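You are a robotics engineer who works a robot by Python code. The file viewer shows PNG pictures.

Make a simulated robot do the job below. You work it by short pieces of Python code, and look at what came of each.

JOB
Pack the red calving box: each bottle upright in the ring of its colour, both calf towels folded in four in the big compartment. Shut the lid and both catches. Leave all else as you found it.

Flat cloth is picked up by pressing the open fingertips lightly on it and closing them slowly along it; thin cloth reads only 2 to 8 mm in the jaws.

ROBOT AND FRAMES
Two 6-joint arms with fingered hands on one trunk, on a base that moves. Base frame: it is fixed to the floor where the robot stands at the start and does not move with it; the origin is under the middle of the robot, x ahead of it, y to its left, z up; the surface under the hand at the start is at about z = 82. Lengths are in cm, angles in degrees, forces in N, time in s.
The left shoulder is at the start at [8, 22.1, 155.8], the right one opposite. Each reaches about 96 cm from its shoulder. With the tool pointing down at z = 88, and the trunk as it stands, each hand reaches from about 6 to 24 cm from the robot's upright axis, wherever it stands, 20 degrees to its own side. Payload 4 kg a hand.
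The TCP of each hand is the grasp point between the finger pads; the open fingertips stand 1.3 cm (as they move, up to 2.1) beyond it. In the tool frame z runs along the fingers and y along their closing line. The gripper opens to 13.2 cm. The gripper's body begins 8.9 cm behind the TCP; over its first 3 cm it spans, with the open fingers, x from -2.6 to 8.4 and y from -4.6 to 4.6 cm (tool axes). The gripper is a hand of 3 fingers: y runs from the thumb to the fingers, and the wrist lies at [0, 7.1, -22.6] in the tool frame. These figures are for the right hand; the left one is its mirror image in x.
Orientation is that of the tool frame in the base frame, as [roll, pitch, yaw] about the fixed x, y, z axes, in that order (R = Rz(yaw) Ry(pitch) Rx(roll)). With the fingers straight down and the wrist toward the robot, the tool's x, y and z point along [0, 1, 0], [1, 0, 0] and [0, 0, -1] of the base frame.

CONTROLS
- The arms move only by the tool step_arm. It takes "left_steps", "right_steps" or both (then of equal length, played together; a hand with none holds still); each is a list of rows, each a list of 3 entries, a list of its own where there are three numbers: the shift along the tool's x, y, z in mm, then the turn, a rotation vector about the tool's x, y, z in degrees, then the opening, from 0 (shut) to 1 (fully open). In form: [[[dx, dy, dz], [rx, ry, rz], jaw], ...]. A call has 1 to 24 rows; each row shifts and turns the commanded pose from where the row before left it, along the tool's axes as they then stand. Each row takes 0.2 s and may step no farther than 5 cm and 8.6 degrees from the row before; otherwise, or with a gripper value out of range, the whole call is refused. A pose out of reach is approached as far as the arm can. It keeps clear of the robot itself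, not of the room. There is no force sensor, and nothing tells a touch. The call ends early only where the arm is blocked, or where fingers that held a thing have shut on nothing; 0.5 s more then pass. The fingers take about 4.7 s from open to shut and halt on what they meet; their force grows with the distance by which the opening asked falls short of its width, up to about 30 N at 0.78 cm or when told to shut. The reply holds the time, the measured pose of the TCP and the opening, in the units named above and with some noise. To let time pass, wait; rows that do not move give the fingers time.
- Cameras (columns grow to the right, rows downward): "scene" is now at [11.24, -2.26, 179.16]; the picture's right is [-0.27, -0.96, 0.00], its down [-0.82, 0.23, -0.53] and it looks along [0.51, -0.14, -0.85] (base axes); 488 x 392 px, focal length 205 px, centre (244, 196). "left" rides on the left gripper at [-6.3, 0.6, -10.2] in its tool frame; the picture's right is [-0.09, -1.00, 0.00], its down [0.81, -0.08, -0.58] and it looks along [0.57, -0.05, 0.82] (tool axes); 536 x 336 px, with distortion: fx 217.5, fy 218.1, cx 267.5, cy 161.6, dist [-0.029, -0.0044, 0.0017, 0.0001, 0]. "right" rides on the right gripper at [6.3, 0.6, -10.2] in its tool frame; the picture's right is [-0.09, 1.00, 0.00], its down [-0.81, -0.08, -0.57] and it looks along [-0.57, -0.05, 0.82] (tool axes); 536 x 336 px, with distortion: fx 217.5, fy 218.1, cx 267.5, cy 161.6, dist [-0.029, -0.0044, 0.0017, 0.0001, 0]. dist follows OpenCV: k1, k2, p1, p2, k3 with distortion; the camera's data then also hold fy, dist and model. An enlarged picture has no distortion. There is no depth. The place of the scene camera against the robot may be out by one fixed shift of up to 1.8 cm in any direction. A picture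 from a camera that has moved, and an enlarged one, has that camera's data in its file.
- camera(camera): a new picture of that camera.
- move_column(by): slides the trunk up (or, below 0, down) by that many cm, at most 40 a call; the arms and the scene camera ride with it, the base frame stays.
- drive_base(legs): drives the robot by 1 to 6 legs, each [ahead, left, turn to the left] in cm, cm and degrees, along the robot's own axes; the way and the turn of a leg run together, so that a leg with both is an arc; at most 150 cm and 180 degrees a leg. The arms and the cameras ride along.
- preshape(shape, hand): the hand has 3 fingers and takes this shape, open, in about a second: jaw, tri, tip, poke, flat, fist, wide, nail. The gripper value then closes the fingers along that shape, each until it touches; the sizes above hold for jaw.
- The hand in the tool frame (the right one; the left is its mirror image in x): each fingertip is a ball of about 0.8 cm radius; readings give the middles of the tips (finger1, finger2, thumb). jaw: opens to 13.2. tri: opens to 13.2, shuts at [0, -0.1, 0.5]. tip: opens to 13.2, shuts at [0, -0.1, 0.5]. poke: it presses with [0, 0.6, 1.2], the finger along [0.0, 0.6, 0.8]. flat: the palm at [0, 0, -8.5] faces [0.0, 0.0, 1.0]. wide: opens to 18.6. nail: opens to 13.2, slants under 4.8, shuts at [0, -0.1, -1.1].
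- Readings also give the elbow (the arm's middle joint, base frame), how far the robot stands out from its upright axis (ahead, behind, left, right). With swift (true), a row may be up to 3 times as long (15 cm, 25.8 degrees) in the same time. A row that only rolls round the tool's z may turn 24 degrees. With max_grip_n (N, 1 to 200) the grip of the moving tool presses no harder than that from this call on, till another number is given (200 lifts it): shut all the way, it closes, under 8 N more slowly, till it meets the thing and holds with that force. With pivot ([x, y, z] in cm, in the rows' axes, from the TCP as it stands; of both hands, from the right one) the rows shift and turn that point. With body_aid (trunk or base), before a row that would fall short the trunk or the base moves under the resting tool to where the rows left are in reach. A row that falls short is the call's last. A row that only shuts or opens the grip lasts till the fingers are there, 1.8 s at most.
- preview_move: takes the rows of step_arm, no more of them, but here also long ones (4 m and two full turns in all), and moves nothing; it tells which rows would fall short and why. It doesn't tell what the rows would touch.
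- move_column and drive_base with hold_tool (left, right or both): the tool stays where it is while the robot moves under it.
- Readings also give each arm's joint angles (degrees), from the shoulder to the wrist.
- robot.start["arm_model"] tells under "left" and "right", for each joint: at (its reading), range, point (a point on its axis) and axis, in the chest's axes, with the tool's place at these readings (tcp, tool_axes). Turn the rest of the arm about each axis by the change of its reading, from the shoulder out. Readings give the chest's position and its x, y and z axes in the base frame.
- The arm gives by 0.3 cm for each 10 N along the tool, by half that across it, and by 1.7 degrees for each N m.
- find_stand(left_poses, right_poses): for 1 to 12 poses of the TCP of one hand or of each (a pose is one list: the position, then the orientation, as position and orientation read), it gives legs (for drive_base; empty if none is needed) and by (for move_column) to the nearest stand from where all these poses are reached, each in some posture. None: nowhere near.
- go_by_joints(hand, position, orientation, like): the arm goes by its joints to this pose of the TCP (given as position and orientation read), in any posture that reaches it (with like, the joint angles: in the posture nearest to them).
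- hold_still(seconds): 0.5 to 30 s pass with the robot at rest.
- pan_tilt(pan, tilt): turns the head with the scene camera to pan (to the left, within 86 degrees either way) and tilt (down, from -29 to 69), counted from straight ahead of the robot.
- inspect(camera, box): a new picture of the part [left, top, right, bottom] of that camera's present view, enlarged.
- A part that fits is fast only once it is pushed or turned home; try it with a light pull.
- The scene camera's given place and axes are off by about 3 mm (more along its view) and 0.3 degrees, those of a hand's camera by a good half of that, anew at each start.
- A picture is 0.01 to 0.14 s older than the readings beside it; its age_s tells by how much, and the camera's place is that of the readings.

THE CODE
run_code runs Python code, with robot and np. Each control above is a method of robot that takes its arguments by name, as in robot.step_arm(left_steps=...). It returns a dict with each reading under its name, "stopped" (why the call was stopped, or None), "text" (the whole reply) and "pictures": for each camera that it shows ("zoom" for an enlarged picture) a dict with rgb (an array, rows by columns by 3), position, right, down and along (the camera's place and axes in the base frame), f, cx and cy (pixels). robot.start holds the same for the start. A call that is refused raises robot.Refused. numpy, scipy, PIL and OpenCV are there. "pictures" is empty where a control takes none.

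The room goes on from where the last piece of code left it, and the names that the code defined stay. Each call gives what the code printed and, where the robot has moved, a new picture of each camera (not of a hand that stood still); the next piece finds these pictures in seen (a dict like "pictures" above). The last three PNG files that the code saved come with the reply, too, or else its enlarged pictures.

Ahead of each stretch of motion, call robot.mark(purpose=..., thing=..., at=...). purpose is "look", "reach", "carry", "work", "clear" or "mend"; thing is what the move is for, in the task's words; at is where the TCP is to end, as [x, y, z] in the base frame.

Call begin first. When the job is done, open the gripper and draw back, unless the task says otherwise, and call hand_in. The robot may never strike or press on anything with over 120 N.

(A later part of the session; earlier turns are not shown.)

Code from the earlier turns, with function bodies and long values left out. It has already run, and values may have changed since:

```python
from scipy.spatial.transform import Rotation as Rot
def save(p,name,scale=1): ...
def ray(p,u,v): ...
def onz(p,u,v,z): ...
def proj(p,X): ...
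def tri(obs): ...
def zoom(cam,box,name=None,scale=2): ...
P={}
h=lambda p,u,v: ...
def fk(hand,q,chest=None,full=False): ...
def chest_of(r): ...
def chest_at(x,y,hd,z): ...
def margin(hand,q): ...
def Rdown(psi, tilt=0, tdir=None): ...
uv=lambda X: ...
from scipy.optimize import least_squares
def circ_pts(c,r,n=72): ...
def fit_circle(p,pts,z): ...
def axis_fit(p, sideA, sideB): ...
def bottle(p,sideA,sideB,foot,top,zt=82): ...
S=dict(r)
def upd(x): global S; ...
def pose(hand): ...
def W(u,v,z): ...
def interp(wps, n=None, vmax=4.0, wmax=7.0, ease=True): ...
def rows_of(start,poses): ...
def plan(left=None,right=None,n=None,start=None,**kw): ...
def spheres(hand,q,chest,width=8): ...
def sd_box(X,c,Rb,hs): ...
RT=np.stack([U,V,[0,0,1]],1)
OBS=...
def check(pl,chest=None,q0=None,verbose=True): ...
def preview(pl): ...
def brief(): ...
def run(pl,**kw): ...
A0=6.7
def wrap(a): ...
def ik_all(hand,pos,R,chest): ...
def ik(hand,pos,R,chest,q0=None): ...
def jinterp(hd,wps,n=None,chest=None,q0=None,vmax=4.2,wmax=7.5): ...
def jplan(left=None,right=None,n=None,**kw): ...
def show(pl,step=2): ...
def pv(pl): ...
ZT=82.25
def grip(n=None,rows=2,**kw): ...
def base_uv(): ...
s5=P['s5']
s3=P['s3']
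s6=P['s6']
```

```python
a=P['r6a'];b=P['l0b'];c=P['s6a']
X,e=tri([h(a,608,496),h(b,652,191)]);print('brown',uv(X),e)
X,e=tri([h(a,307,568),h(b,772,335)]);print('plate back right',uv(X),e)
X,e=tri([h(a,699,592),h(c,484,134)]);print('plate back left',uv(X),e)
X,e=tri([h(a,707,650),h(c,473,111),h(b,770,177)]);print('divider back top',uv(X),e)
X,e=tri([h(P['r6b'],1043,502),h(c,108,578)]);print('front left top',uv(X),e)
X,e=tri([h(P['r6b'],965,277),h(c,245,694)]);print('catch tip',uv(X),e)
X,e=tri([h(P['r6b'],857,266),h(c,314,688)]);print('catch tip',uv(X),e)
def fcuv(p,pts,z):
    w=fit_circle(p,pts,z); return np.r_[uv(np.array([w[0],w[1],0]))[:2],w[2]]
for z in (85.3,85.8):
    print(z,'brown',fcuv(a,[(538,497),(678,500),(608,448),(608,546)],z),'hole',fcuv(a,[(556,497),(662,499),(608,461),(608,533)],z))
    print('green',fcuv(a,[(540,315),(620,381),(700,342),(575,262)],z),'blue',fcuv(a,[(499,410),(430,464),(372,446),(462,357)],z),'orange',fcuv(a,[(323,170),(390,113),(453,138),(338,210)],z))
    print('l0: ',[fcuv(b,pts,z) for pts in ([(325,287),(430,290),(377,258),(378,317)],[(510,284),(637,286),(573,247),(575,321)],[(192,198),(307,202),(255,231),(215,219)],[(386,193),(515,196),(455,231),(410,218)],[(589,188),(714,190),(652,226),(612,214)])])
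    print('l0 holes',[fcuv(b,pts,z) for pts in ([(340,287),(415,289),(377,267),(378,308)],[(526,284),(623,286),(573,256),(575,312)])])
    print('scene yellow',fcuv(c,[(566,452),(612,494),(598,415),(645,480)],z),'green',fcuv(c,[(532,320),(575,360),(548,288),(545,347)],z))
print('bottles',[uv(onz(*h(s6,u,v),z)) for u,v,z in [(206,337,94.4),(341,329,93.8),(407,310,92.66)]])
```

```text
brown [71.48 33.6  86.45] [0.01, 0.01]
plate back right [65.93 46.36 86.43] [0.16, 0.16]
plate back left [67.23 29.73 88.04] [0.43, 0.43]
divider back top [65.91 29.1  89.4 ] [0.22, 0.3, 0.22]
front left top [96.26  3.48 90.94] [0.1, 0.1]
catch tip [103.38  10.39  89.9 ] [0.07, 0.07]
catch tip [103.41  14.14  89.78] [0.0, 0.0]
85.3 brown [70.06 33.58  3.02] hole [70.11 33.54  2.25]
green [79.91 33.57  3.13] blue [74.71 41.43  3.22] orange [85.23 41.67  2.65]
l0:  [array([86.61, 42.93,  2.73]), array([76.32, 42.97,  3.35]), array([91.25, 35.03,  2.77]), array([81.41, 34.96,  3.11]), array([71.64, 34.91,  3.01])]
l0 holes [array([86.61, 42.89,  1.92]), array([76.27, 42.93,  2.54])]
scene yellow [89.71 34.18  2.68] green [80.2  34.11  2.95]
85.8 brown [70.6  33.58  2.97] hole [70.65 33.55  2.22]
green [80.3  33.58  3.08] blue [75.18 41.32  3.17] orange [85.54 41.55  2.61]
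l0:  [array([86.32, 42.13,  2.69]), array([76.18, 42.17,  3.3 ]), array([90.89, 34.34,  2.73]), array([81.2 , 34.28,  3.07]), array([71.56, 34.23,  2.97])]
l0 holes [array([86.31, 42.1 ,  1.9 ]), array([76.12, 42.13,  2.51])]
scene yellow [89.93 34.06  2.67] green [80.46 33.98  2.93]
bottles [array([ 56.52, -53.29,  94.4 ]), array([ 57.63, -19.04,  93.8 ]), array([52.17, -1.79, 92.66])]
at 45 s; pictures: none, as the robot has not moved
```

```python
ZP=86.45
RING={'brown':(71.4,33.55),'green':(80.9,33.5),'yellow':(90.35,33.7),'blue':(75.9,41.15),'orange':(85.95,41.2)}
BOT={'blue':(56.5,-53.5,94.4),'green':(57.9,-19.1,93.8),'yellow':(52.4,-2.1,92.66)}
OBS['lid']=(W(60.8,25.3,104.6),RT@Rot.from_euler('y',-8,degrees=True).as_matrix(),np.array([3,22,15.3]))
OBS['box']=(W(81,25.2,86.2),RT,np.array([15.3,22,4]))
def Rr(psi,tilt=0,tdir=0): return Rdown(A0+180+psi,tilt,A0+180+tdir)   # relative to facing the table from the front
def stand(u,v,z,hd=0):
    X=W(u,v,0); return chest_at(X[0],X[1],A0+180+hd,z)
def best_psi(hand,X,chest,psis=range(-180,180,15),tilt=0,tdir=0):
    out=[]
    for psi in psis:
        ok=99
        for x in X:
            q,o=ik(hand,x,Rr(psi,tilt,tdir),chest); ok=min(ok,margin(hand,q) if o==0 else -o, q[3]-20)
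        if ok>4: out.append((psi,int(ok)))
    return out
for st in [(121,8,142),(121,8,148),(119,5,145)]:
    ch=stand(*st); print(st)
    for k,(u,v) in RING.items(): print('  ring',k,best_psi('right' if k=='orange' else 'left',[W(u,v,93),W(u,v,106)],ch))
    for k,(u,v,z) in BOT.items(): print('  bot',k,best_psi('left',[W(u,v,z-1),W(u,v,103)],ch))
```

```text
(121, 8, 142)
  ring brown [(-180, 22), (-165, 16), (-150, 9), (45, 6), (60, 13), (75, 19), (90, 25), (105, 16), (150, 10), (165, 24)]
  ring green [(-180, 13), (-165, 7), (60, 10), (75, 17), (90, 21), (105, 8), (150, 15), (165, 19)]
  ring yellow [(-180, 6), (45, 4), (60, 10), (75, 16), (90, 13), (135, 9), (150, 17), (165, 12)]
  ring blue [(-180, 23), (-165, 17), (-150, 10), (45, 14), (60, 20), (75, 26), (90, 25), (105, 10), (150, 18), (165, 29)]
  ring orange []
  bot blue [(-180, 29), (-165, 14), (-120, 18), (-105, 28), (-90, 20), (-75, 7), (150, 12), (165, 23)]
  bot green [(-150, 14), (-135, 22), (-120, 16), (-105, 9), (120, 11), (135, 18), (150, 23), (165, 10)]
  bot yellow [(-165, 17), (-150, 27), (-135, 21), (-120, 14), (-105, 7), (90, 10), (105, 17), (120, 24), (135, 24), (150, 10)]
(121, 8, 148)
  ring brown [(-180, 29), (-165, 22), (-150, 15), (-135, 6), (45, 12), (60, 19), (75, 26), (90, 32), (105, 19), (150, 12), (165, 27)]
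  ring green [(-180, 20), (-165, 13), (-150, 5), (45, 9), (60, 17), (75, 24), (90, 25), (105, 10), (150, 18), (165, 27)]
  ring yellow [(-180, 13), (-165, 5), (45, 10), (60, 17), (75, 24), (90, 16), (135, 11), (150, 25), (165, 20)]
  ring blue [(-180, 16), (60, 10), (75, 21), (90, 28), (105, 12), (135, 4), (150, 20), (165, 25)]
  ring orange [(-165, 4), (-150, 7), (105, 7), (120, 4)]
  bot blue [(-180, 14), (-165, 16), (-135, 4), (-120, 19), (-105, 11)]
  bot green [(-150, 17), (-135, 30), (-120, 23), (-105, 15), (-90, 8), (105, 10), (120, 18), (135, 25), (150, 27), (165, 13)]
  bot yellow [(-180, 4), (-165, 20), (-150, 34), (-135, 28), (-120, 21), (-105, 13), (-90, 5), (75, 9), (90, 17), (105, 24), (120, 31), (135, 28), (150, 12)]
(119, 5, 145)
  ring brown [(-180, 25), (-165, 19), (-150, 12), (-135, 5), (30, 5), (45, 12), (60, 19), (75, 25), (90, 29), (105, 15), (150, 14), (165, 29)]
  ring green [(-180, 17), (-165, 10), (45, 9), (60, 16), (75, 23), (90, 20), (105, 6), (135, 6), (150, 20), (165, 23)]
  ring yellow [(-180, 9), (45, 10), (60, 17), (75, 22), (90, 12), (135, 13), (150, 22), (165, 16)]
  ring blue [(-180, 14), (60, 13), (75, 23), (90, 24), (105, 9), (135, 7), (150, 23), (165, 23)]
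  ring orange []
  bot blue [(-180, 28), (-165, 12), (-135, 4), (-120, 20), (-105, 35), (-90, 29), (-75, 21), (-60, 8), (135, 15), (150, 25), (165, 32)]
  bot green [(-165, 4), (-150, 18), (-135, 23), (-120, 16), (-105, 9), (105, 6), (120, 14), (135, 21), (150, 22), (165, 8)]
  bot yellow [(-180, 6), (-165, 21), (-150, 28), (-135, 22), (-120, 14), (-105, 7), (75, 6), (90, 14), (105, 21), (120, 27), (135, 23), (150, 8)]
at 45 s; pictures: none, as the robot has not moved
```

```python
Ro=Rr(100)
tgt=W(*RING['orange'],ZP+9.47+1.2)-Ro[:,1]*0.15
pl=plan(right=[(W(88,40,103),Ro,0),(tgt,Ro,0)],vmax=3.0); check(pl); show(pl,1)
if pv(pl):
    robot.mark(purpose='carry',thing='orange bottle',at=tgt.tolist())
    run(pl); brief()
    P['r7']=zoom('right',[205,50,335,180],'a.png',2)
    P['r7b']=zoom('right',[170,40,410,260],'b.png',2)
```

```text
right 8 rows ikerr 0.00 margin 6 jump 6 q [   4.   12.    0.   84.  -39.  -86. -104.] {'table': (16.8, 'hand(0, 2.4, -4.5)', 7), 'box': (9.1, 'hand(0, 2.4, -4.5)', 7), 'lid': (18.4, 'hand(0, 0, -13)', 7)}
right [[98.0, 34.0, 108.0], [95.0, 36.0, 107.0], [92.0, 38.0, 106.0], [90.0, 39.0, 105.0], [88.0, 40.0, 103.0], [87.0, 41.0, 101.0], [86.0, 41.0, 99.0], [86.0, 41.0, 97.0]]
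preview ok
right err [0.01 0.1  0.02] 0.2 deg
t 47.3 stopped None base [138.91, 26.56, -172.2] chest z 155.84
  left uvz [100.14  -7.56 108.05] ori [179.9, 0.1, 149.4] w 2.03 q [ -20.   -8.    0.  126.  -38. -100. -121.]
  right uvz [85.93 41.45 97.14] ori [179.9, 0.1, 16.8] w 1.5 q [   4.   11.    0.   86.  -39.  -86. -104.]
at 47 s; pictures: scene, right, a.png, b.png
```

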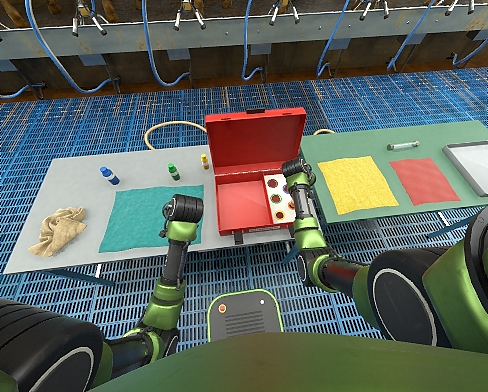

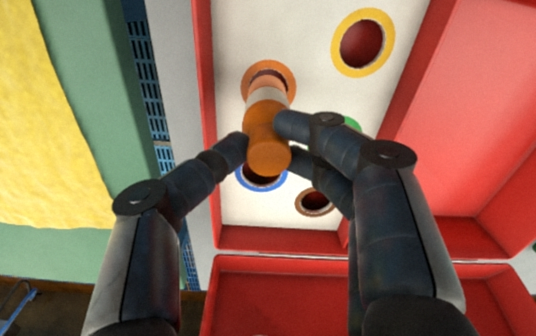

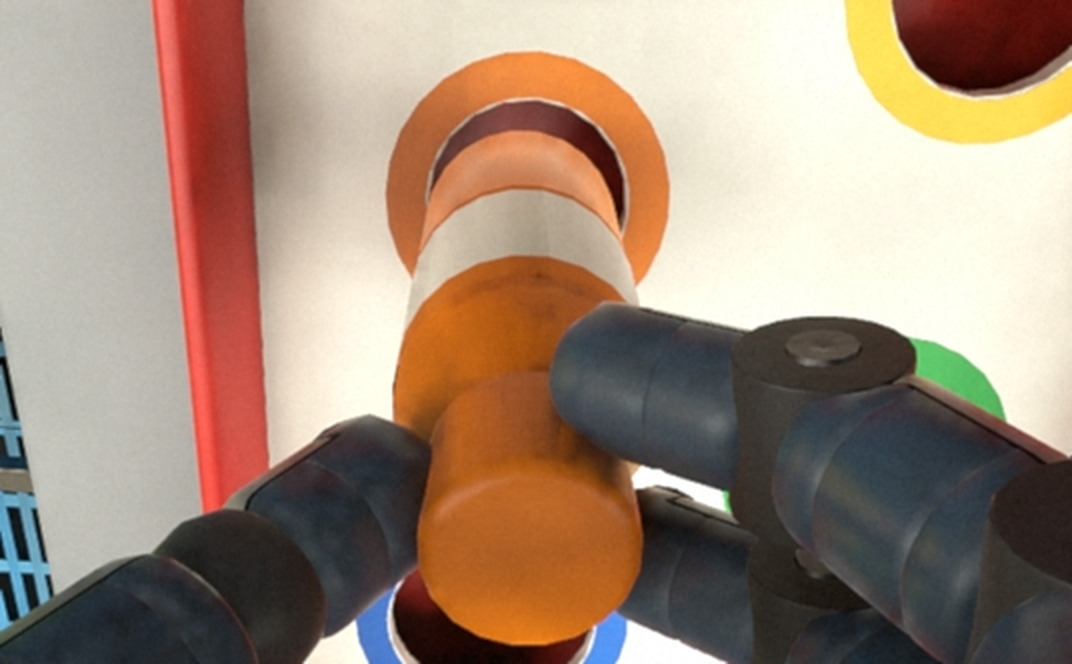

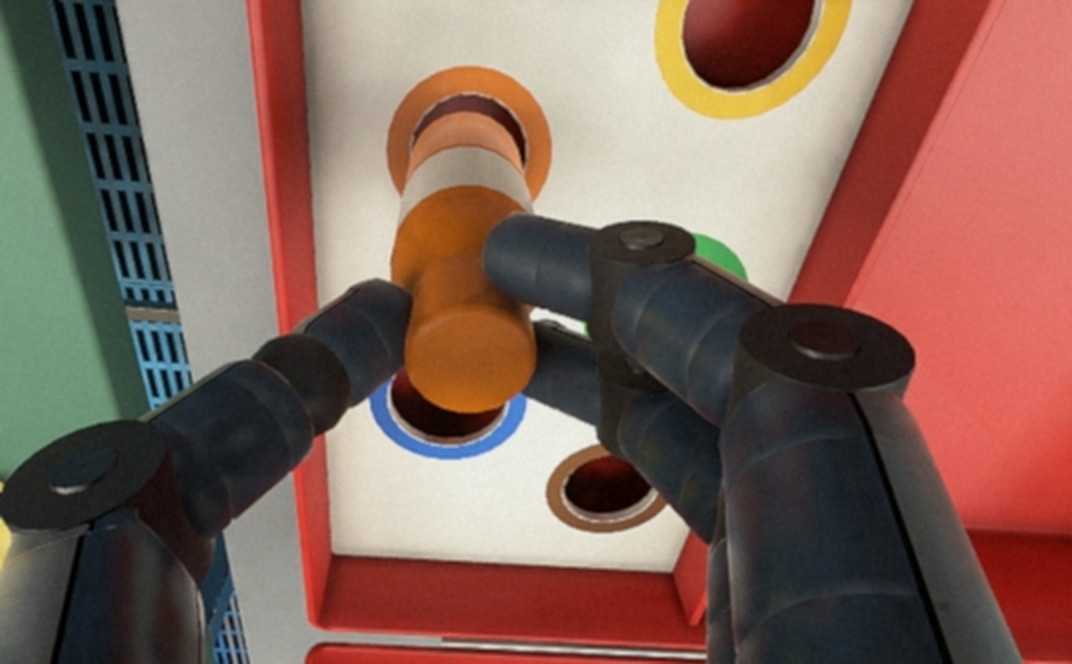

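```python
a=P['r7'];b=P['r7b']
def fcr(p,pts,z,r):
    X=np.array([uv(onz(*h(p,u,v),z)) for u,v in pts]); o=uv(np.array(p['position']))
    m=X.mean(0)[:2]; d=(m-o[:2]); d/=np.linalg.norm(d)
    s=least_squares(lambda w:np.hypot(X[:,0]-w[0],X[:,1]-w[1])-r,m+d*r*0.7); return s.x
print(tri([h(b,607,487),h(P['r6a'],608,496)]),uv(tri([h(b,607,487),h(P['r6a'],608,496)])[0]))
print(uv(tri([h(b,331,554),h(P['r6a'],307,568)])[0]))
ringo=[(386,195),(400,130),(450,74),(527,51),(600,72),(652,127),(668,190),(655,255),(400,255)]
for z in (86.2,86.45,86.7): print(z,'ring',fcuv(a,ringo,z),'hole',fcuv(a,[(425,195),(445,137),(480,108),(525,97),(580,112),(618,155),(628,205)],z))
zb=S['right_position'][2]-9.47
print('foot',fcuv(a,[(430,200),(445,165),(480,139),(525,130),(570,142),(600,172),(614,205)],zb+0.15),fcr(a,[(445,165),(480,139),(525,130),(570,142),(600,172)],zb+0.15,1.68))
print('top',fcuv(a,[(418,545),(640,548),(530,644),(530,455),(445,612),(612,612)],S['right_position'][2]+0.6))
print('pre-grasp foot',fcr(P['r1'],[(492,22),(505,11),(525,6),(548,12),(560,25)],ZT+0.15,1.68),uv(np.array([53.4,-43.43,0])))
print('yellow',fcuv(b,[(655,35),(670,90),(735,119),(800,95),(840,40),(851,0)],ZP),'blue',fcuv(b,[(370,400),(390,440),(450,459),(505,440),(526,405)],ZP),'brown',fcuv(b,[(547,492),(565,458),(600,532),(650,520),(560,518)],ZP))
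```

```text
(array([66.62, 41.66, 86.01]), [0.02, 0.02]) [71.03 33.6  86.01]
[65.23 46.63 86.06]
86.2 ring [85.9  41.37  2.68] hole [85.89 41.39  1.93]
86.45 ring [85.98 41.38  2.65] hole [85.97 41.39  1.91]
86.7 ring [86.05 41.39  2.61] hole [86.04 41.4   1.89]
foot [85.96 41.49  1.68] [85.96 41.5 ]
top [85.73 41.4   1.19]
pre-grasp foot [ 47.86 -49.32] [ 47.97 -49.36   0.  ]
yellow [90.44 33.57  2.74] blue [75.84 41.38  3.23] brown [71.44 33.52  3.  ]
at 47 s; pictures: none, as the robot has not moved
```

```python
ZP=86.1
p0,R0=pose('right'); p1=p0+W(-0.15,-0.1,-1.0); p2=p0+W(-0.08,-0.08,0); p2[2]=92.15
pl=plan(right=[(p1,Ro,0),(p2,Ro,0)],vmax=1.2); run(pl); brief(); print(S['right_fingertips'])
P['r8']=zoom('right',[205,50,335,180],'a.png',2)
```

```text
right err [-0.05  0.01 -0.07] 0.2 deg
t 49.0 stopped None base [138.91, 26.56, -172.2] chest z 155.84
  left uvz [100.13  -7.55 108.05] ori [179.9, 0.1, 149.4] w 2.03 q [ -20.   -8.    0.  126.  -38. -100. -121.]
  right uvz [85.8  41.38 92.08] ori [179.9, 0.1, 16.8] w 1.47 q [  4.  12.   0.  76. -39. -80. -99.]
[[1.19, 1.41, 0.44], [-1.2, 1.57, 0.5], [-0.01, -1.61, 0.44]]
at 49 s; pictures: scene, right, a.png
```

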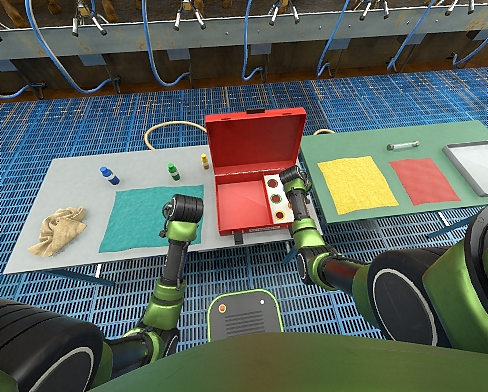

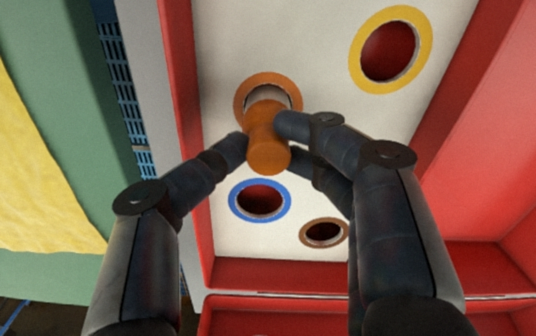

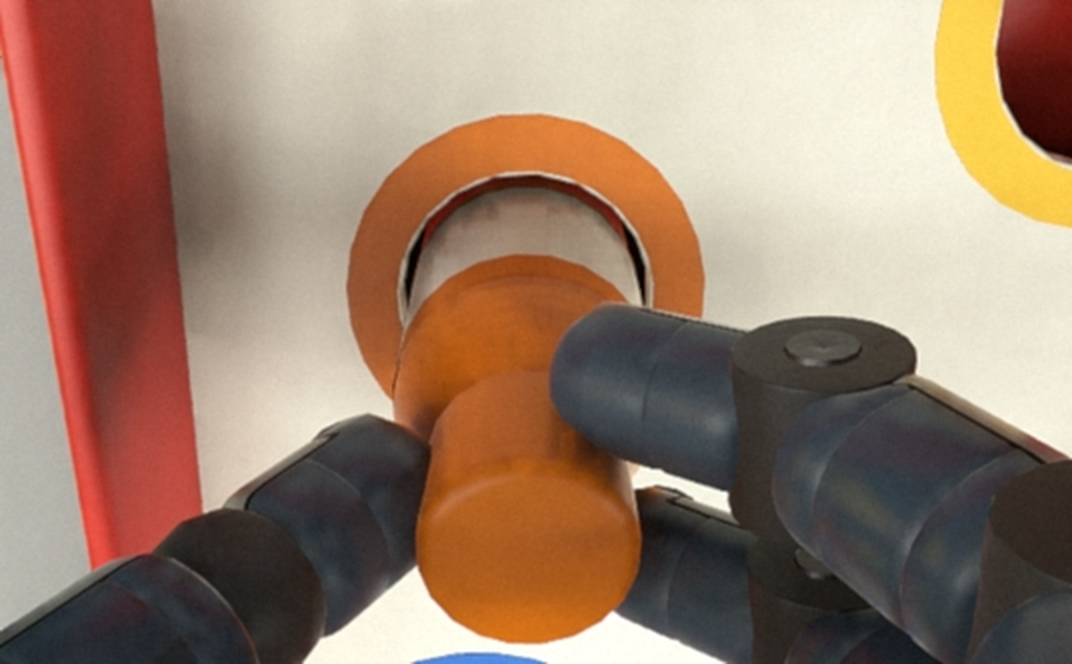

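```python
def Wr(x,y,z):
    bx,by,hd=S['robot x, y, heading']; c,s=np.cos(np.radians(hd)),np.sin(np.radians(hd)); return np.array([bx+c*x-s*y,by+s*x+c*y,z])
p0,R0=pose('right'); park=Wr(26,-62,110)
robot.mark(purpose='clear',thing='orange bottle',at=park.tolist())
grip(right=0.3,rows=1)
pl=plan(right=[(p0+[0,0,5],R0,0.32),(p0+W(4,6,12),Rr(95),0.32),(park,Rr(65),0.32)],vmax=4.0); check(pl)
if pv(pl): run(pl); brief()
# ready the left: check the brown placing from the next stand
ch=stand(121,7,146)
for k,psi in [('brown',172),('blue',172),('green',165),('yellow',155)]:
    print(k,[ (ik('left',W(*RING[k],z),Rr(psi),ch)[0].round()).tolist() for z in (93,104)])
```

```text
grip {'right': 3.9} None
right 14 rows ikerr 0.00 margin 17 jump 7 q [  57.    7.    0.  113.  -33.  -95. -132.] {'table': (14.3, 'hand(0, 3.4203555077593366, -4.5)', 0), 'box': (6.6, 'hand(0, 3.4203555077593366, -4.5)', 0), 'lid': (18.0, 'hand(0, 0, -13)', 0)}
preview ok
right err [ 0.09 -0.12  0.12] 0.4 deg
t 53.6 stopped None base [138.91, 26.56, -172.2] chest z 155.84
  left uvz [100.12  -7.5  108.05] ori [180.0, 0.1, 149.5] w 2.03 q [ -20.   -8.    0.  126.  -38. -100. -121.]
  right uvz [113.97  71.54 110.12] ori [-179.7, 0.2, -18.5] w 4.08 q [  58.    6.    0.  114.  -33.  -95. -132.]
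brown [[-54.0, 34.0, 0.0, 60.0, -30.0, -67.0, -128.0], [-54.0, 36.0, 0.0, 75.0, -28.0, -82.0, -137.0]]
blue [[-62.0, 44.0, 0.0, 42.0, -35.0, -64.0, -117.0], [-62.0, 43.0, 0.0, 61.0, -32.0, -80.0, -128.0]]
green [[-62.0, 23.0, 0.0, 77.0, -29.0, -73.0, -131.0], [-62.0, 27.0, 0.0, 90.0, -28.0, -87.0, -139.0]]
yellow [[-71.0, 16.0, 0.0, 87.0, -28.0, -75.0, -134.0], [-71.0, 21.0, 0.0, 100.0, -27.0, -90.0, -142.0]]
at 54 s; pictures: scene, right
```

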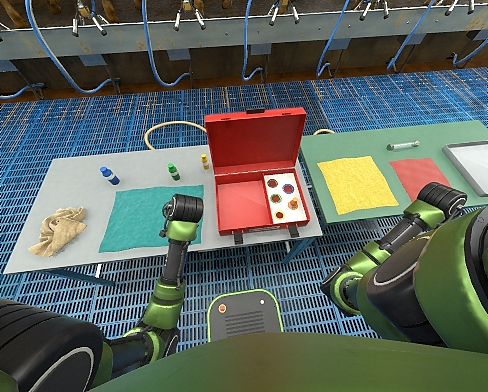

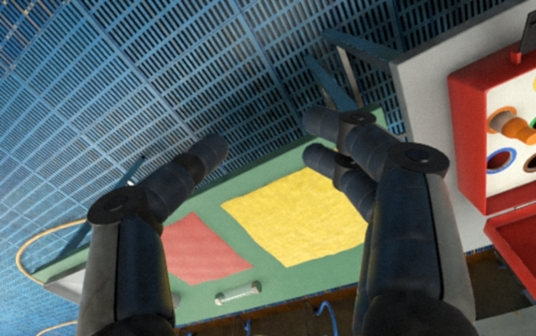

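```python
robot.mark(purpose='carry',thing='brown bottle',at=W(*RING['brown'],98).tolist())
upd(robot.drive_base(legs=[[19.5,3,-1.1]])); upd(robot.move_column(by=-9.5)); brief(); print(base_uv())
RING={'brown':(71.15,33.55),'green':(80.8,33.55),'yellow':(90.35,33.55),'blue':(75.65,41.4),'orange':(85.88,41.37)}
Rb=Rr(172); offb=92.48-ZT
tgt=W(*RING['brown'],ZP+offb+1.3)-Rb[:,1]*0.1
pl=plan(left=[(W(78,0,102.5),Rr(-145),0),(W(74,27,102.5),Rr(178),0),(tgt+[0,0,2.5],Rb,0),(tgt,Rb,0)],vmax=4.0); check(pl); show(pl,1); pv(pl)
```

```text
t 57.9 stopped None base [119.77, 21.25, -173.6] chest z 146.36
  left uvz [80.37 -9.85 98.6 ] ori [180.0, 0.1, 148.4] w 2.03 q [ -20.   -8.    0.  126.  -38. -100. -121.]
  right uvz [ 95.69  68.93 100.73] ori [-179.7, -0.1, -19.6] w 4.08 q [  58.    6.    0.  114.  -34.  -95. -132.]
[121.43   7.13 179.7 ]
left 14 rows ikerr 0.00 margin 12 jump 12 q [ -53.   36.    0.   64.  -29.  -71. -132.] {'table': (17.3, 'hand(0, 2.4, -4.5)', 13), 'box': (9.6, 'hand(0, 2.4, -4.5)', 13), 'lid': (2.3, 'hand(0, -3, -9)', 13)}
left [[80.0, -8.0, 100.0], [79.0, -5.0, 101.0], [78.0, -1.0, 102.0], [78.0, 2.0, 102.0], [77.0, 6.0, 102.0], [77.0, 10.0, 102.0], [76.0, 13.0, 102.0], [76.0, 17.0, 102.0], [75.0, 21.0, 102.0], [75.0, 25.0, 102.0], [74.0, 28.0, 102.0], [72.0, 32.0, 101.0], [71.0, 34.0, 100.0], [71.0, 34.0, 98.0]]
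preview ok
at 58 s; pictures: scene, right, left
```

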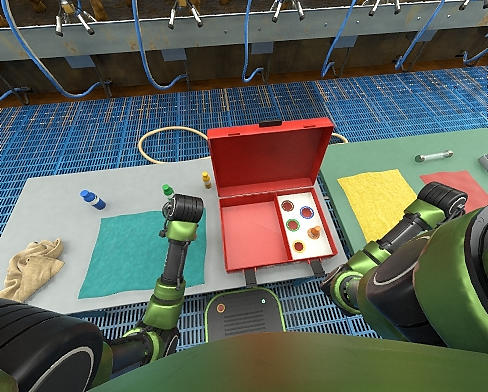

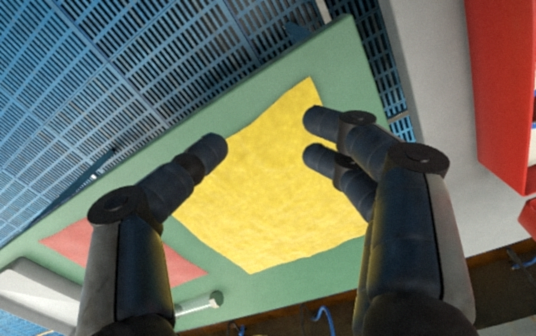

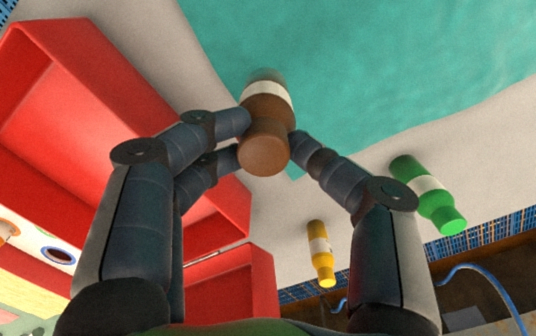

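```python
P['s9']=seen['scene'];P['l9f']=seen['left']
P['s9a']=zoom('scene',[265,185,345,265],'c.png',2)
P['s9b']=zoom('scene',[60,160,230,310])
P['l9a']=zoom('left',[295,140,495,300])
pl=plan(left=[(W(78,0,103),Rr(-145),0),(W(73.5,29,103),Rr(178),0),(tgt+[0,0,3],Rb,0),(tgt,Rb,0)],vmax=4.0)
run(pl); brief()
P['l10']=zoom('left',[205,40,335,180],'a.png',2)
save(P['l9a'],'b.png',2)
```

```text
left err [ 0.07 -0.03 -0.03] 0.2 deg
t 62.0 stopped None base [119.77, 21.25, -173.6] chest z 146.37
  left uvz [71.12 33.53 97.6 ] ori [-179.9, -0.1, 88.8] w 2.03 q [ -53.   35.    0.   66.  -29.  -72. -132.]
  right uvz [ 95.71  68.94 100.62] ori [-179.8, -0.1, -19.6] w 4.08 q [  58.    6.    0.  114.  -34.  -95. -132.]
at 62 s; pictures: scene, left, c.png, a.png, b.png
```

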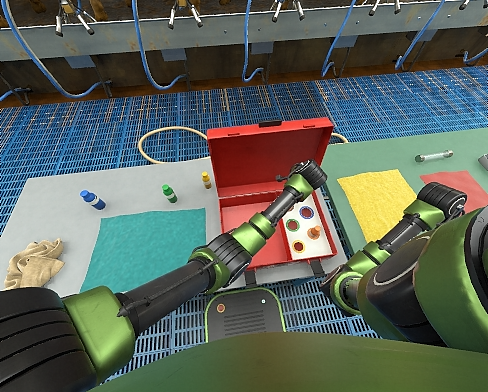

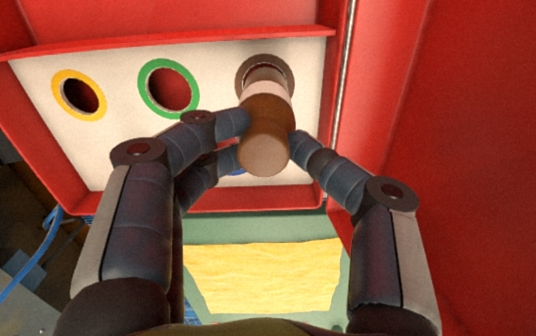

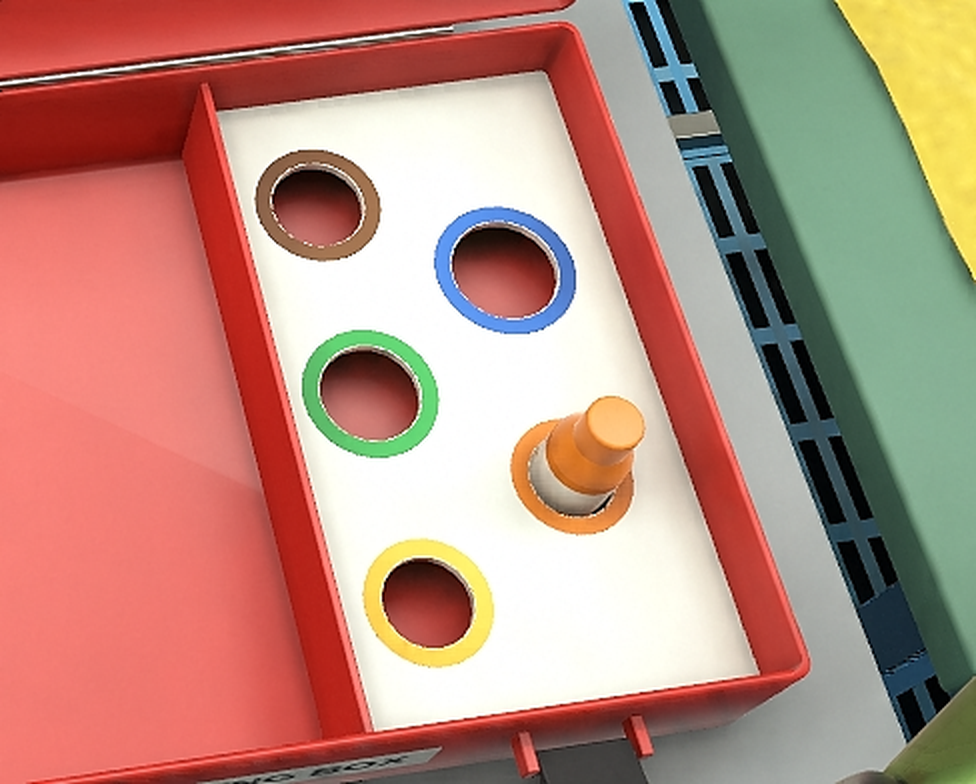

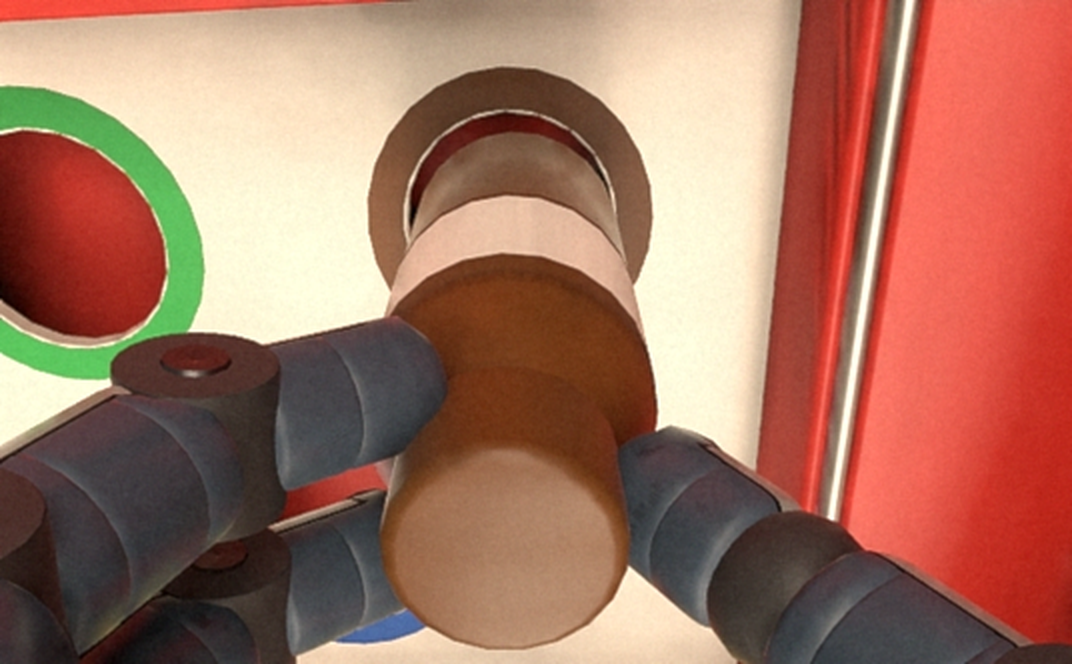

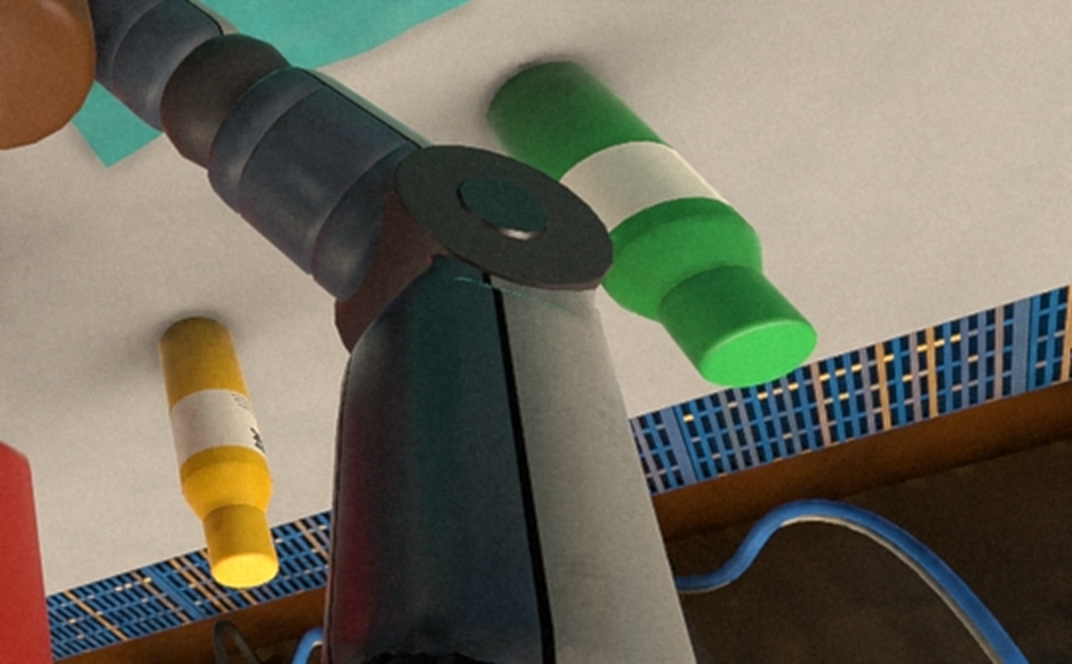

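```python
a=P['l10']; P['l10f']=seen['left']
print('ring',fcuv(a,[(368,208),(383,148),(430,92),(507,67),(578,86),(630,137),(652,210),(641,268),(385,280)],ZP),'hole',fcuv(a,[(403,215),(420,158),(462,120),(510,109),(560,121),(600,162),(617,215)],ZP))
zb=S['left_position'][2]-offb
print('foot',fcuv(a,[(418,200),(440,165),(478,139),(515,132),(555,141),(590,168),(607,200)],zb+0.15),fcr(a,[(440,165),(478,139),(515,132),(555,141),(590,168)],zb+0.15,1.97))
print('pre-grasp foot',fcr(P['l4'],[(480,155),(500,137),(525,130),(552,136),(573,155)],ZT+0.15,1.97),uv(np.array([50.5,17.7,0])))
print('top',fcuv(a,[(382,540),(629,540),(507,648),(507,438),(415,615),(595,615)],S['left_position'][2]+0.75))
f=P['l10f']
print('green',fcuv(f,[(2*u,2*v) for u,v in [(137,80),(160,58),(200,95),(178,119),(190,70),(147,105)]],ZP),'yellow',fcuv(f,[(2*u,2*v) for u,v in [(51,85),(70,69),(106,105),(92,121),(97,82),(62,107)]],ZP))
c=P['s9a']
SR={k:uv(onz(*h(c,*x),ZP))[:2] for k,x in dict(brown=(318,205),green=(370,394),yellow=(428,603),blue=(505,270),orange=(573,476)).items()}; print(SR)
print('yellow top',uv(onz(*h(P['l9a'],244,570),92.6)),'green',uv(onz(*h(P['l9a'],757,352),93.8)))
save(P['s9b'],'a.png',2)
```

```text
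ring [71.44 33.43  2.96] hole [71.44 33.44  2.24]
foot [71.36 33.32  1.97] [71.34 33.32]
pre-grasp foot [52.2 11.7] [52.22 11.69  0.  ]
top [71.4  33.5   1.39]
green [81.01 33.36  3.09] yellow [90.58 33.33  2.76]
{'brown': array([71.13, 34.08]), 'green': array([80.62, 34.03]), 'yellow': array([90.08, 34.01]), 'blue': array([75.61, 41.73]), 'orange': array([85.57, 41.76])}
yellow top [52.37 -2.45 92.6 ] green [ 58.3  -19.99  93.8 ]
at 62 s; pictures: a.png
```

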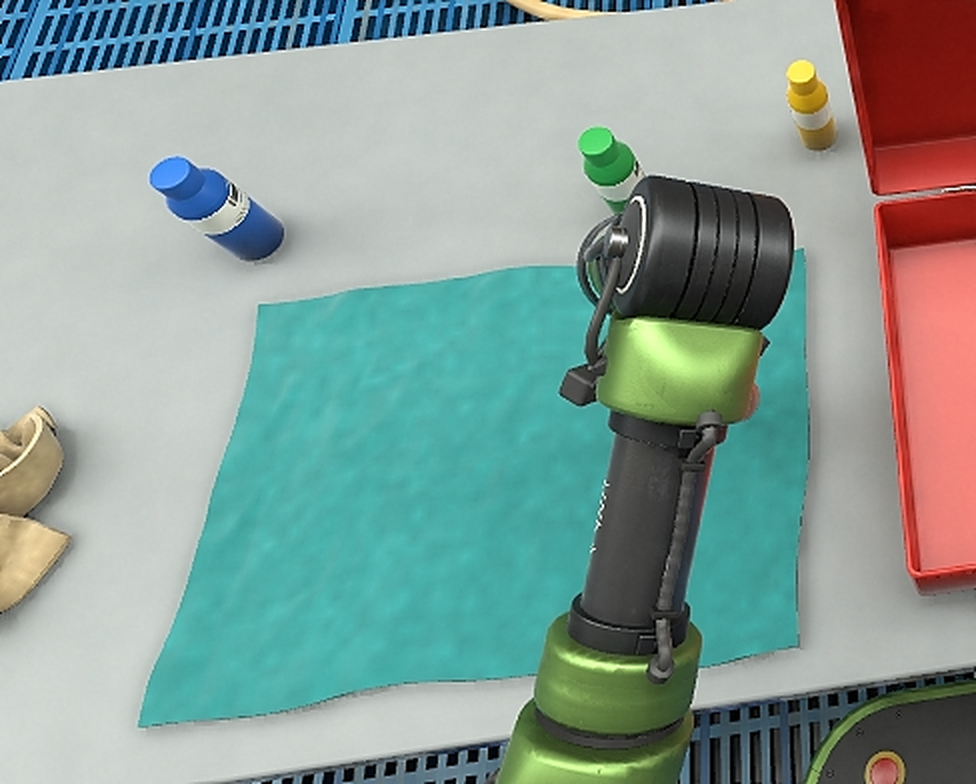

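```python
def insert(hand,R,du,dv,z):
    p0,_=pose(hand); p1=p0+W(du,dv,-0.9); p2=p0+W(du,dv,0); p2[2]=z
    run(plan(**{hand:[(p1,R,0),(p2,R,0)]},vmax=1.2)); print(S[hand+'_width'],S[hand+'_fingertips'])
insert('left',Rb,0.09,0.11,92.88)
P['l11']=zoom('left',[205,40,335,180],'a.png',2)
print(uv(onz(*h(P['s9b'],169,175),94.4)),uv(onz(*h(P['s9b'],596,142),93.8)),uv(onz(*h(P['s9b'],801,72),92.6)))
```

```text
left err [-0.03 -0.04 -0.02] 0.1 deg
2.03 [[-1.22, 1.85, 0.55], [1.2, 1.81, 0.5], [-0.01, -1.79, 0.4]]
[ 56.87 -53.05  94.4 ] [ 58.18 -18.89  93.8 ] [52.48 -1.7  92.6 ]
at 63 s; pictures: scene, left, a.png
```

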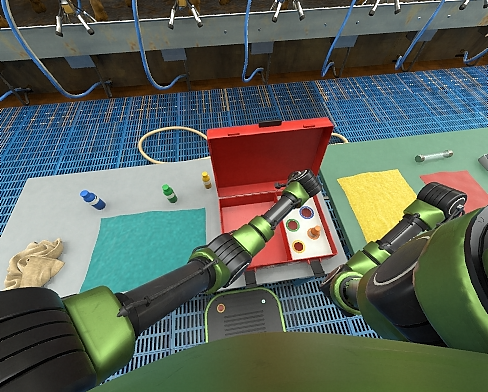

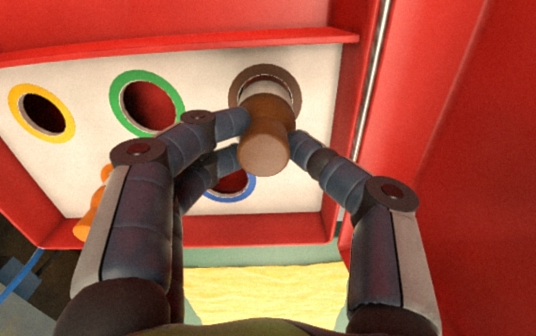

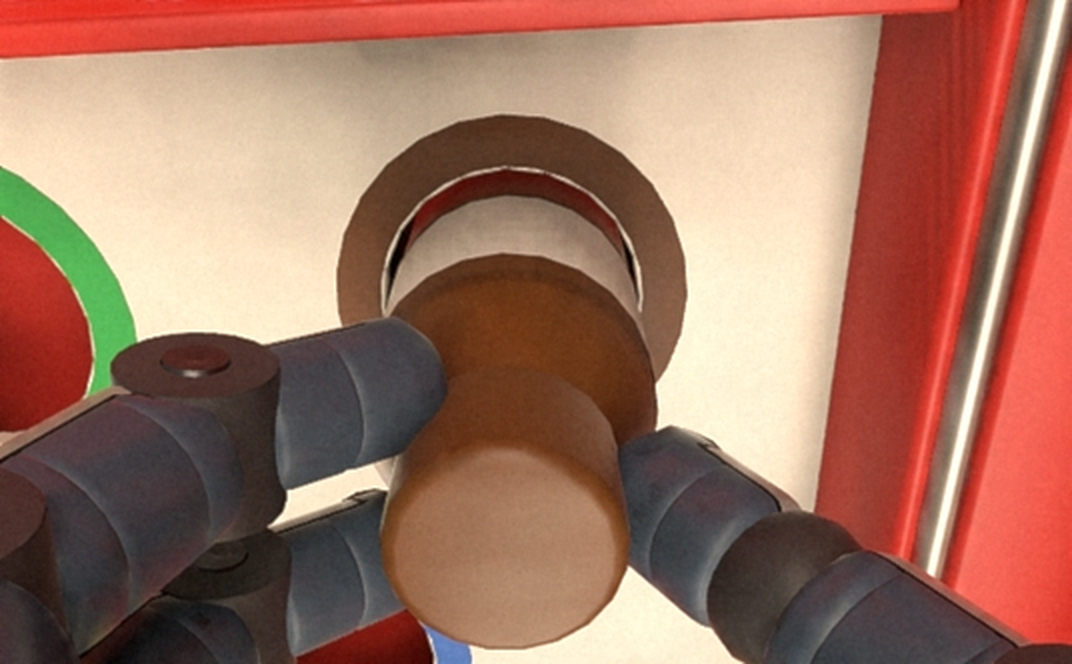

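```python
p0,R0=pose('left'); Rg=Rr(-118); hov=W(57.0,-54.0,99.3)
pl=plan(left=[(p0+[0,0,4.5],R0,0.36),(W(77,20,100),Rr(-175),0.38),(W(74,-12,100.5),Rr(-145),0.4),(hov,Rg,0.4)],vmax=4.5); check(pl)
if pv(pl):
    robot.mark(purpose='clear',thing='brown bottle',at=(p0+[0,0,4.5]).tolist())
    grip(left=0.33,rows=1)
    robot.mark(purpose='reach',thing='blue bottle',at=W(57,-54,93.6).tolist())
    run(pl); brief()
    P['l12']=zoom('left',[190,30,350,170],'a.png',2)
```

```text
left 27 rows ikerr 0.00 margin 19 jump 12 q [  32.   43.    0.   54.  -21.  -63. -146.] {'table': (15.2, 'hand(0, 2.9898367232606127, -4.5)', 0), 'box': (7.5, 'hand(0, 2.9898367232606127, -4.5)', 0), 'lid': (2.1, 'hand(0, -3.5944010186768063, -4.5)', 1)}
preview ok
grip {'left': 4.29} None
left err [-0.28  0.06  0.13] 0.1 deg
t 71.8 stopped None base [119.77, 21.25, -173.6] chest z 146.37
  left uvz [ 56.72 -53.94  99.43] ori [-180.0, 0.1, 158.6] w 5.18 q [  32.   42.    0.   56.  -21.  -64. -146.]
  right uvz [ 95.72  68.81 100.69] ori [-179.7, -0.1, -19.6] w 4.08 q [  58.    6.    0.  114.  -33.  -95. -132.]
at 72 s; pictures: scene, left, a.png
```

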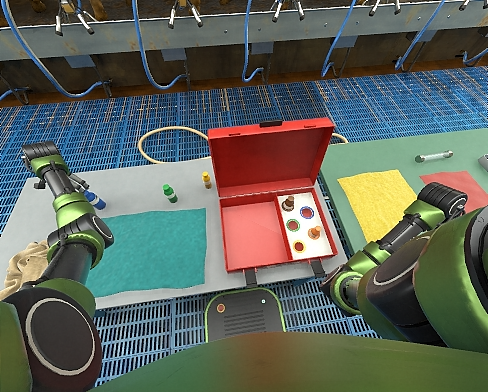

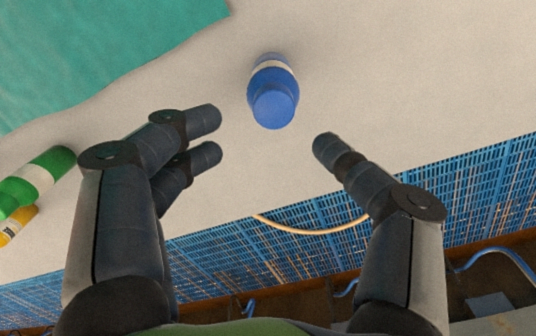

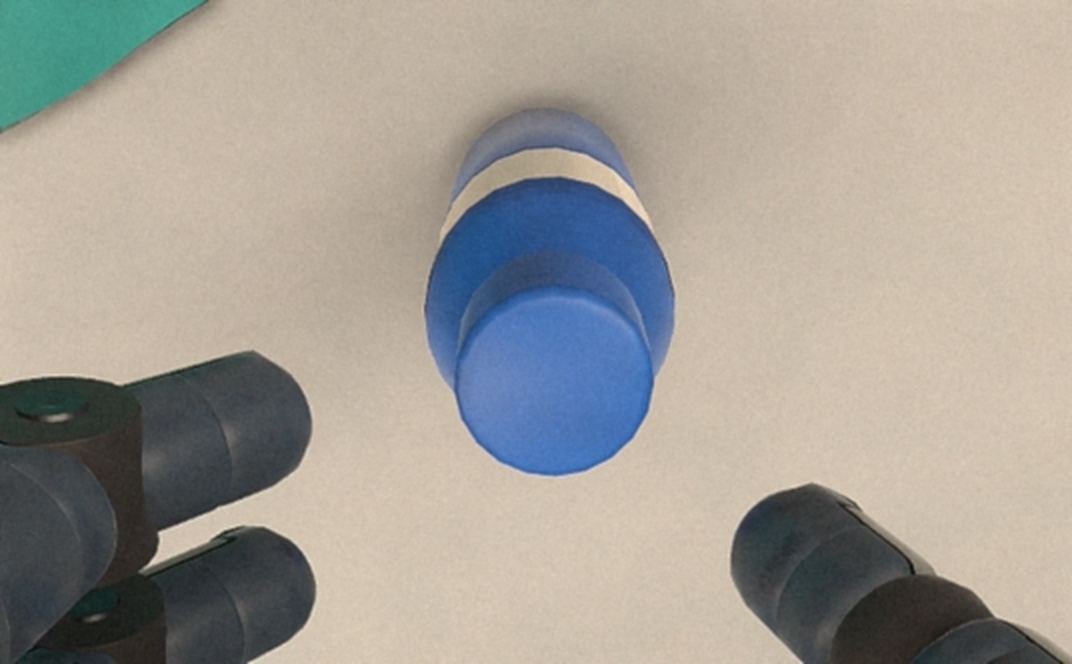

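```python
a=P['l12']; P['l12f']=seen['left']
c=fcuv(a,[(455,385),(654,385),(555,475),(555,284),(485,452),(625,450),(480,320),(628,318)],94.25); print('top',c)
ft=fcr(a,[(470,152),(500,120),(545,108),(590,121),(620,155)],ZT+0.15,2.27); print('foot',ft)
def pick(hand,c,ztop,R,n=12,jaw=0.36):
    g=W(c[0],c[1],ztop-0.8)-R[:,1]*0.1
    p0,_=pose(hand)
    run(plan(**{hand:[(g+[0,0,2.8],R,jaw+0.02),(g,R,jaw)]},vmax=2.0))
    grip(n,**{hand:0}); print(S[hand+'_fingertips'],uv(pose(hand)[0]))
    return pose(hand)[0][2]-ZT
offb=pick('left',(c[:2]+ft)/2,94.35,Rg,jaw=0.37)
P['l13']=zoom('left',[205,40,335,180],'a.png',2)
```

```text
top [ 56.72 -54.42   1.59]
foot [ 56.76 -54.46]
left err [-0.08  0.02  0.  ] 0.1 deg
grip {'left': 2.53} None
[[-1.23, 1.97, 0.5], [1.15, 1.97, 0.46], [-0.02, -1.97, 0.25]] [ 56.62 -54.48  93.5 ]
at 75 s; pictures: scene, left, a.png
```

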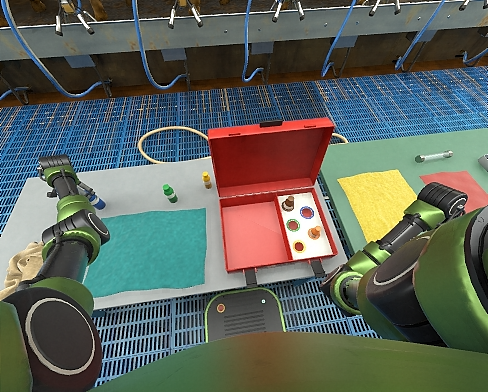

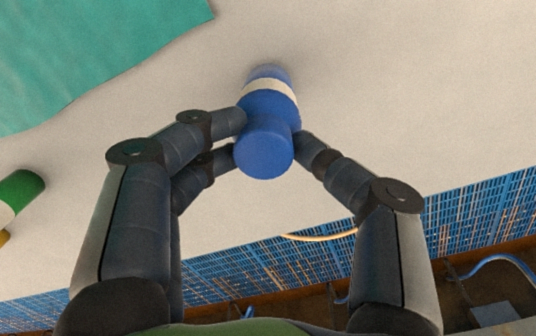

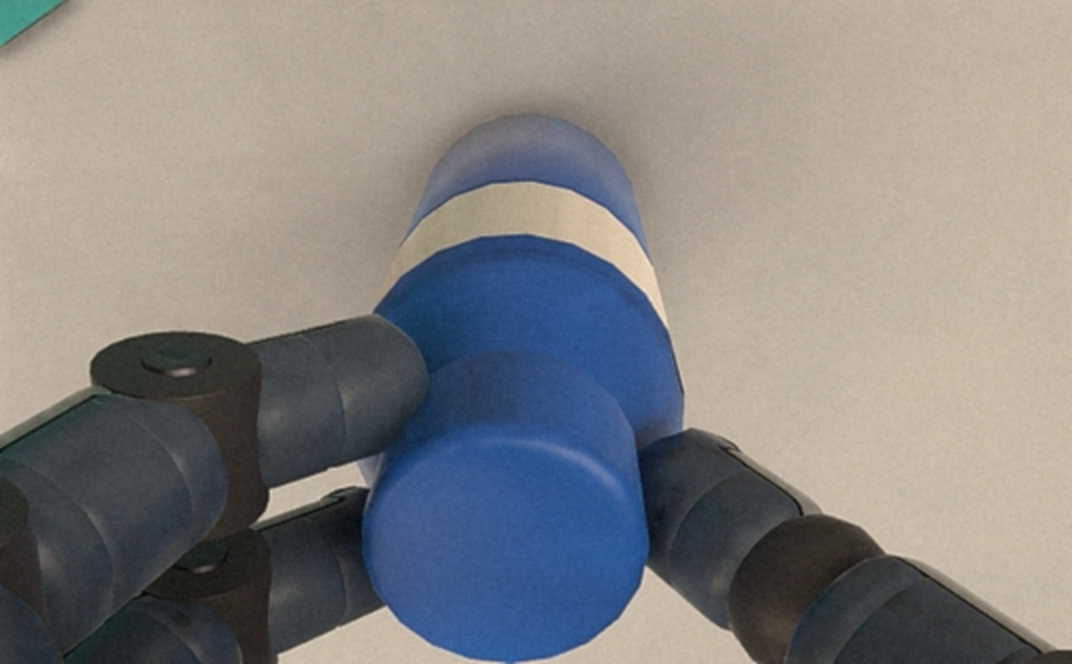

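```python
p0,R0=pose('left'); Rb=Rr(168)
tgt=W(75.92,41.2,ZP+offb+1.3)-Rb[:,1]*0.1
pl=plan(left=[(p0+W(1,1,4),R0,0),(W(74,-20,104),Rr(-140),0),(W(80,20,106),Rr(-178),0),(W(77,38.5,105),Rb,0),(tgt+[0,0,3],Rb,0),(tgt,Rb,0)],vmax=4.3); check(pl)
if pv(pl):
    robot.mark(purpose='carry',thing='blue bottle',at=tgt.tolist())
    run(pl,max_grip_n=15); brief()
    P['l14']=zoom('left',[205,40,335,180],'a.png',2)
```

```text
left 28 rows ikerr 0.00 margin 14 jump 11 q [ -60.   43.    0.   52.  -31.  -69. -127.] {'table': (15.8, 'hand(0, 2.4, -4.5)', 0), 'box': (10.5, 'hand(0, 2.4, -4.5)', 27), 'lid': (7.1, 'hand(0, -3, -9)', 27)}
preview ok
left err [-0.15  0.01 -0.03] 0.1 deg
t 82.5 stopped None base [119.77, 21.25, -173.6] chest z 146.38
  left uvz [75.67 41.23 98.62] ori [179.9, 0.0, 84.8] w 2.34 q [ -61.   42.    0.   54.  -31.  -70. -127.]
  right uvz [ 95.73  68.91 100.62] ori [-179.8, -0.1, -19.6] w 4.08 q [  58.    6.    0.  114.  -34.  -95. -132.]
at 83 s; pictures: scene, left, a.png
```

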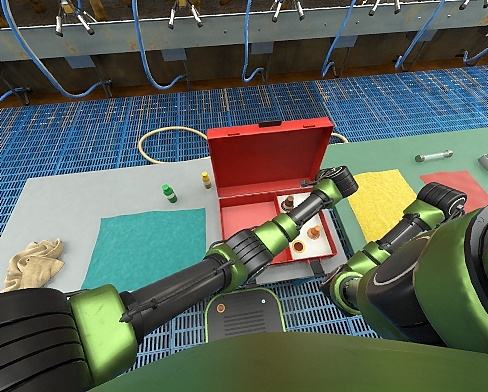

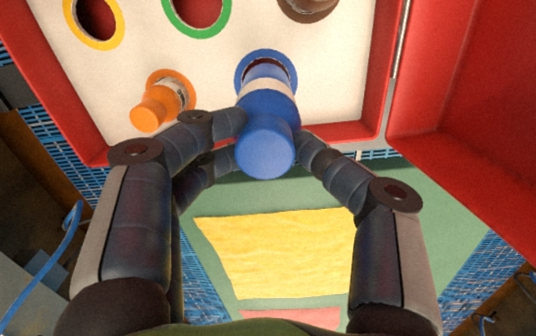

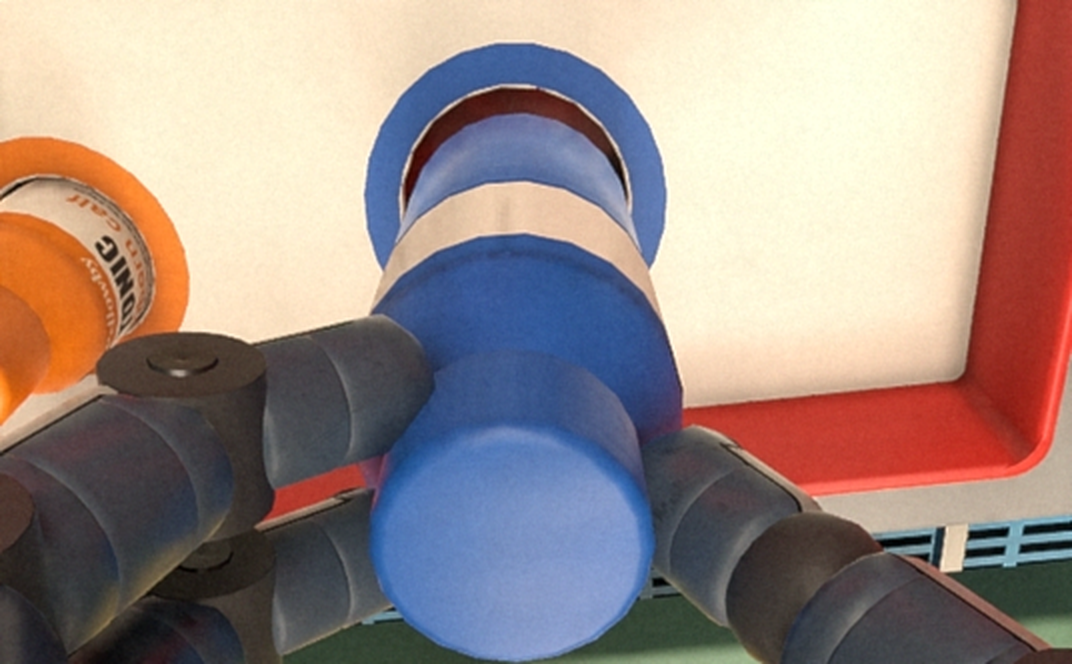

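```python
a=P['l14']
rg=fcuv(a,[(364,200),(378,132),(432,68),(513,42),(592,63),(646,120),(666,200),(652,265),(381,262)],ZP); print(rg)
ft=fcr(a,[(418,178),(445,140),(480,118),(515,112),(560,123),(595,148),(618,185)],S['left_position'][2]-offb+0.15,2.27); print(ft)
d=rg[:2]-ft; print(d)
if np.linalg.norm(d)<0.6:
    insert('left',Rb,d[0],d[1],ZT+offb+0.4)
    P['l15']=zoom('left',[205,40,335,180],'a.png',2)
```

```text
[75.91 41.13  3.27]
[75.9  41.18]
[ 0.01 -0.06]
left err [0.01 0.02 0.  ] 0.2 deg
2.34 [[-1.19, 1.93, 0.45], [1.15, 1.97, 0.46], [-0.02, -2.08, 0.41]]
at 84 s; pictures: scene, left, a.png
```

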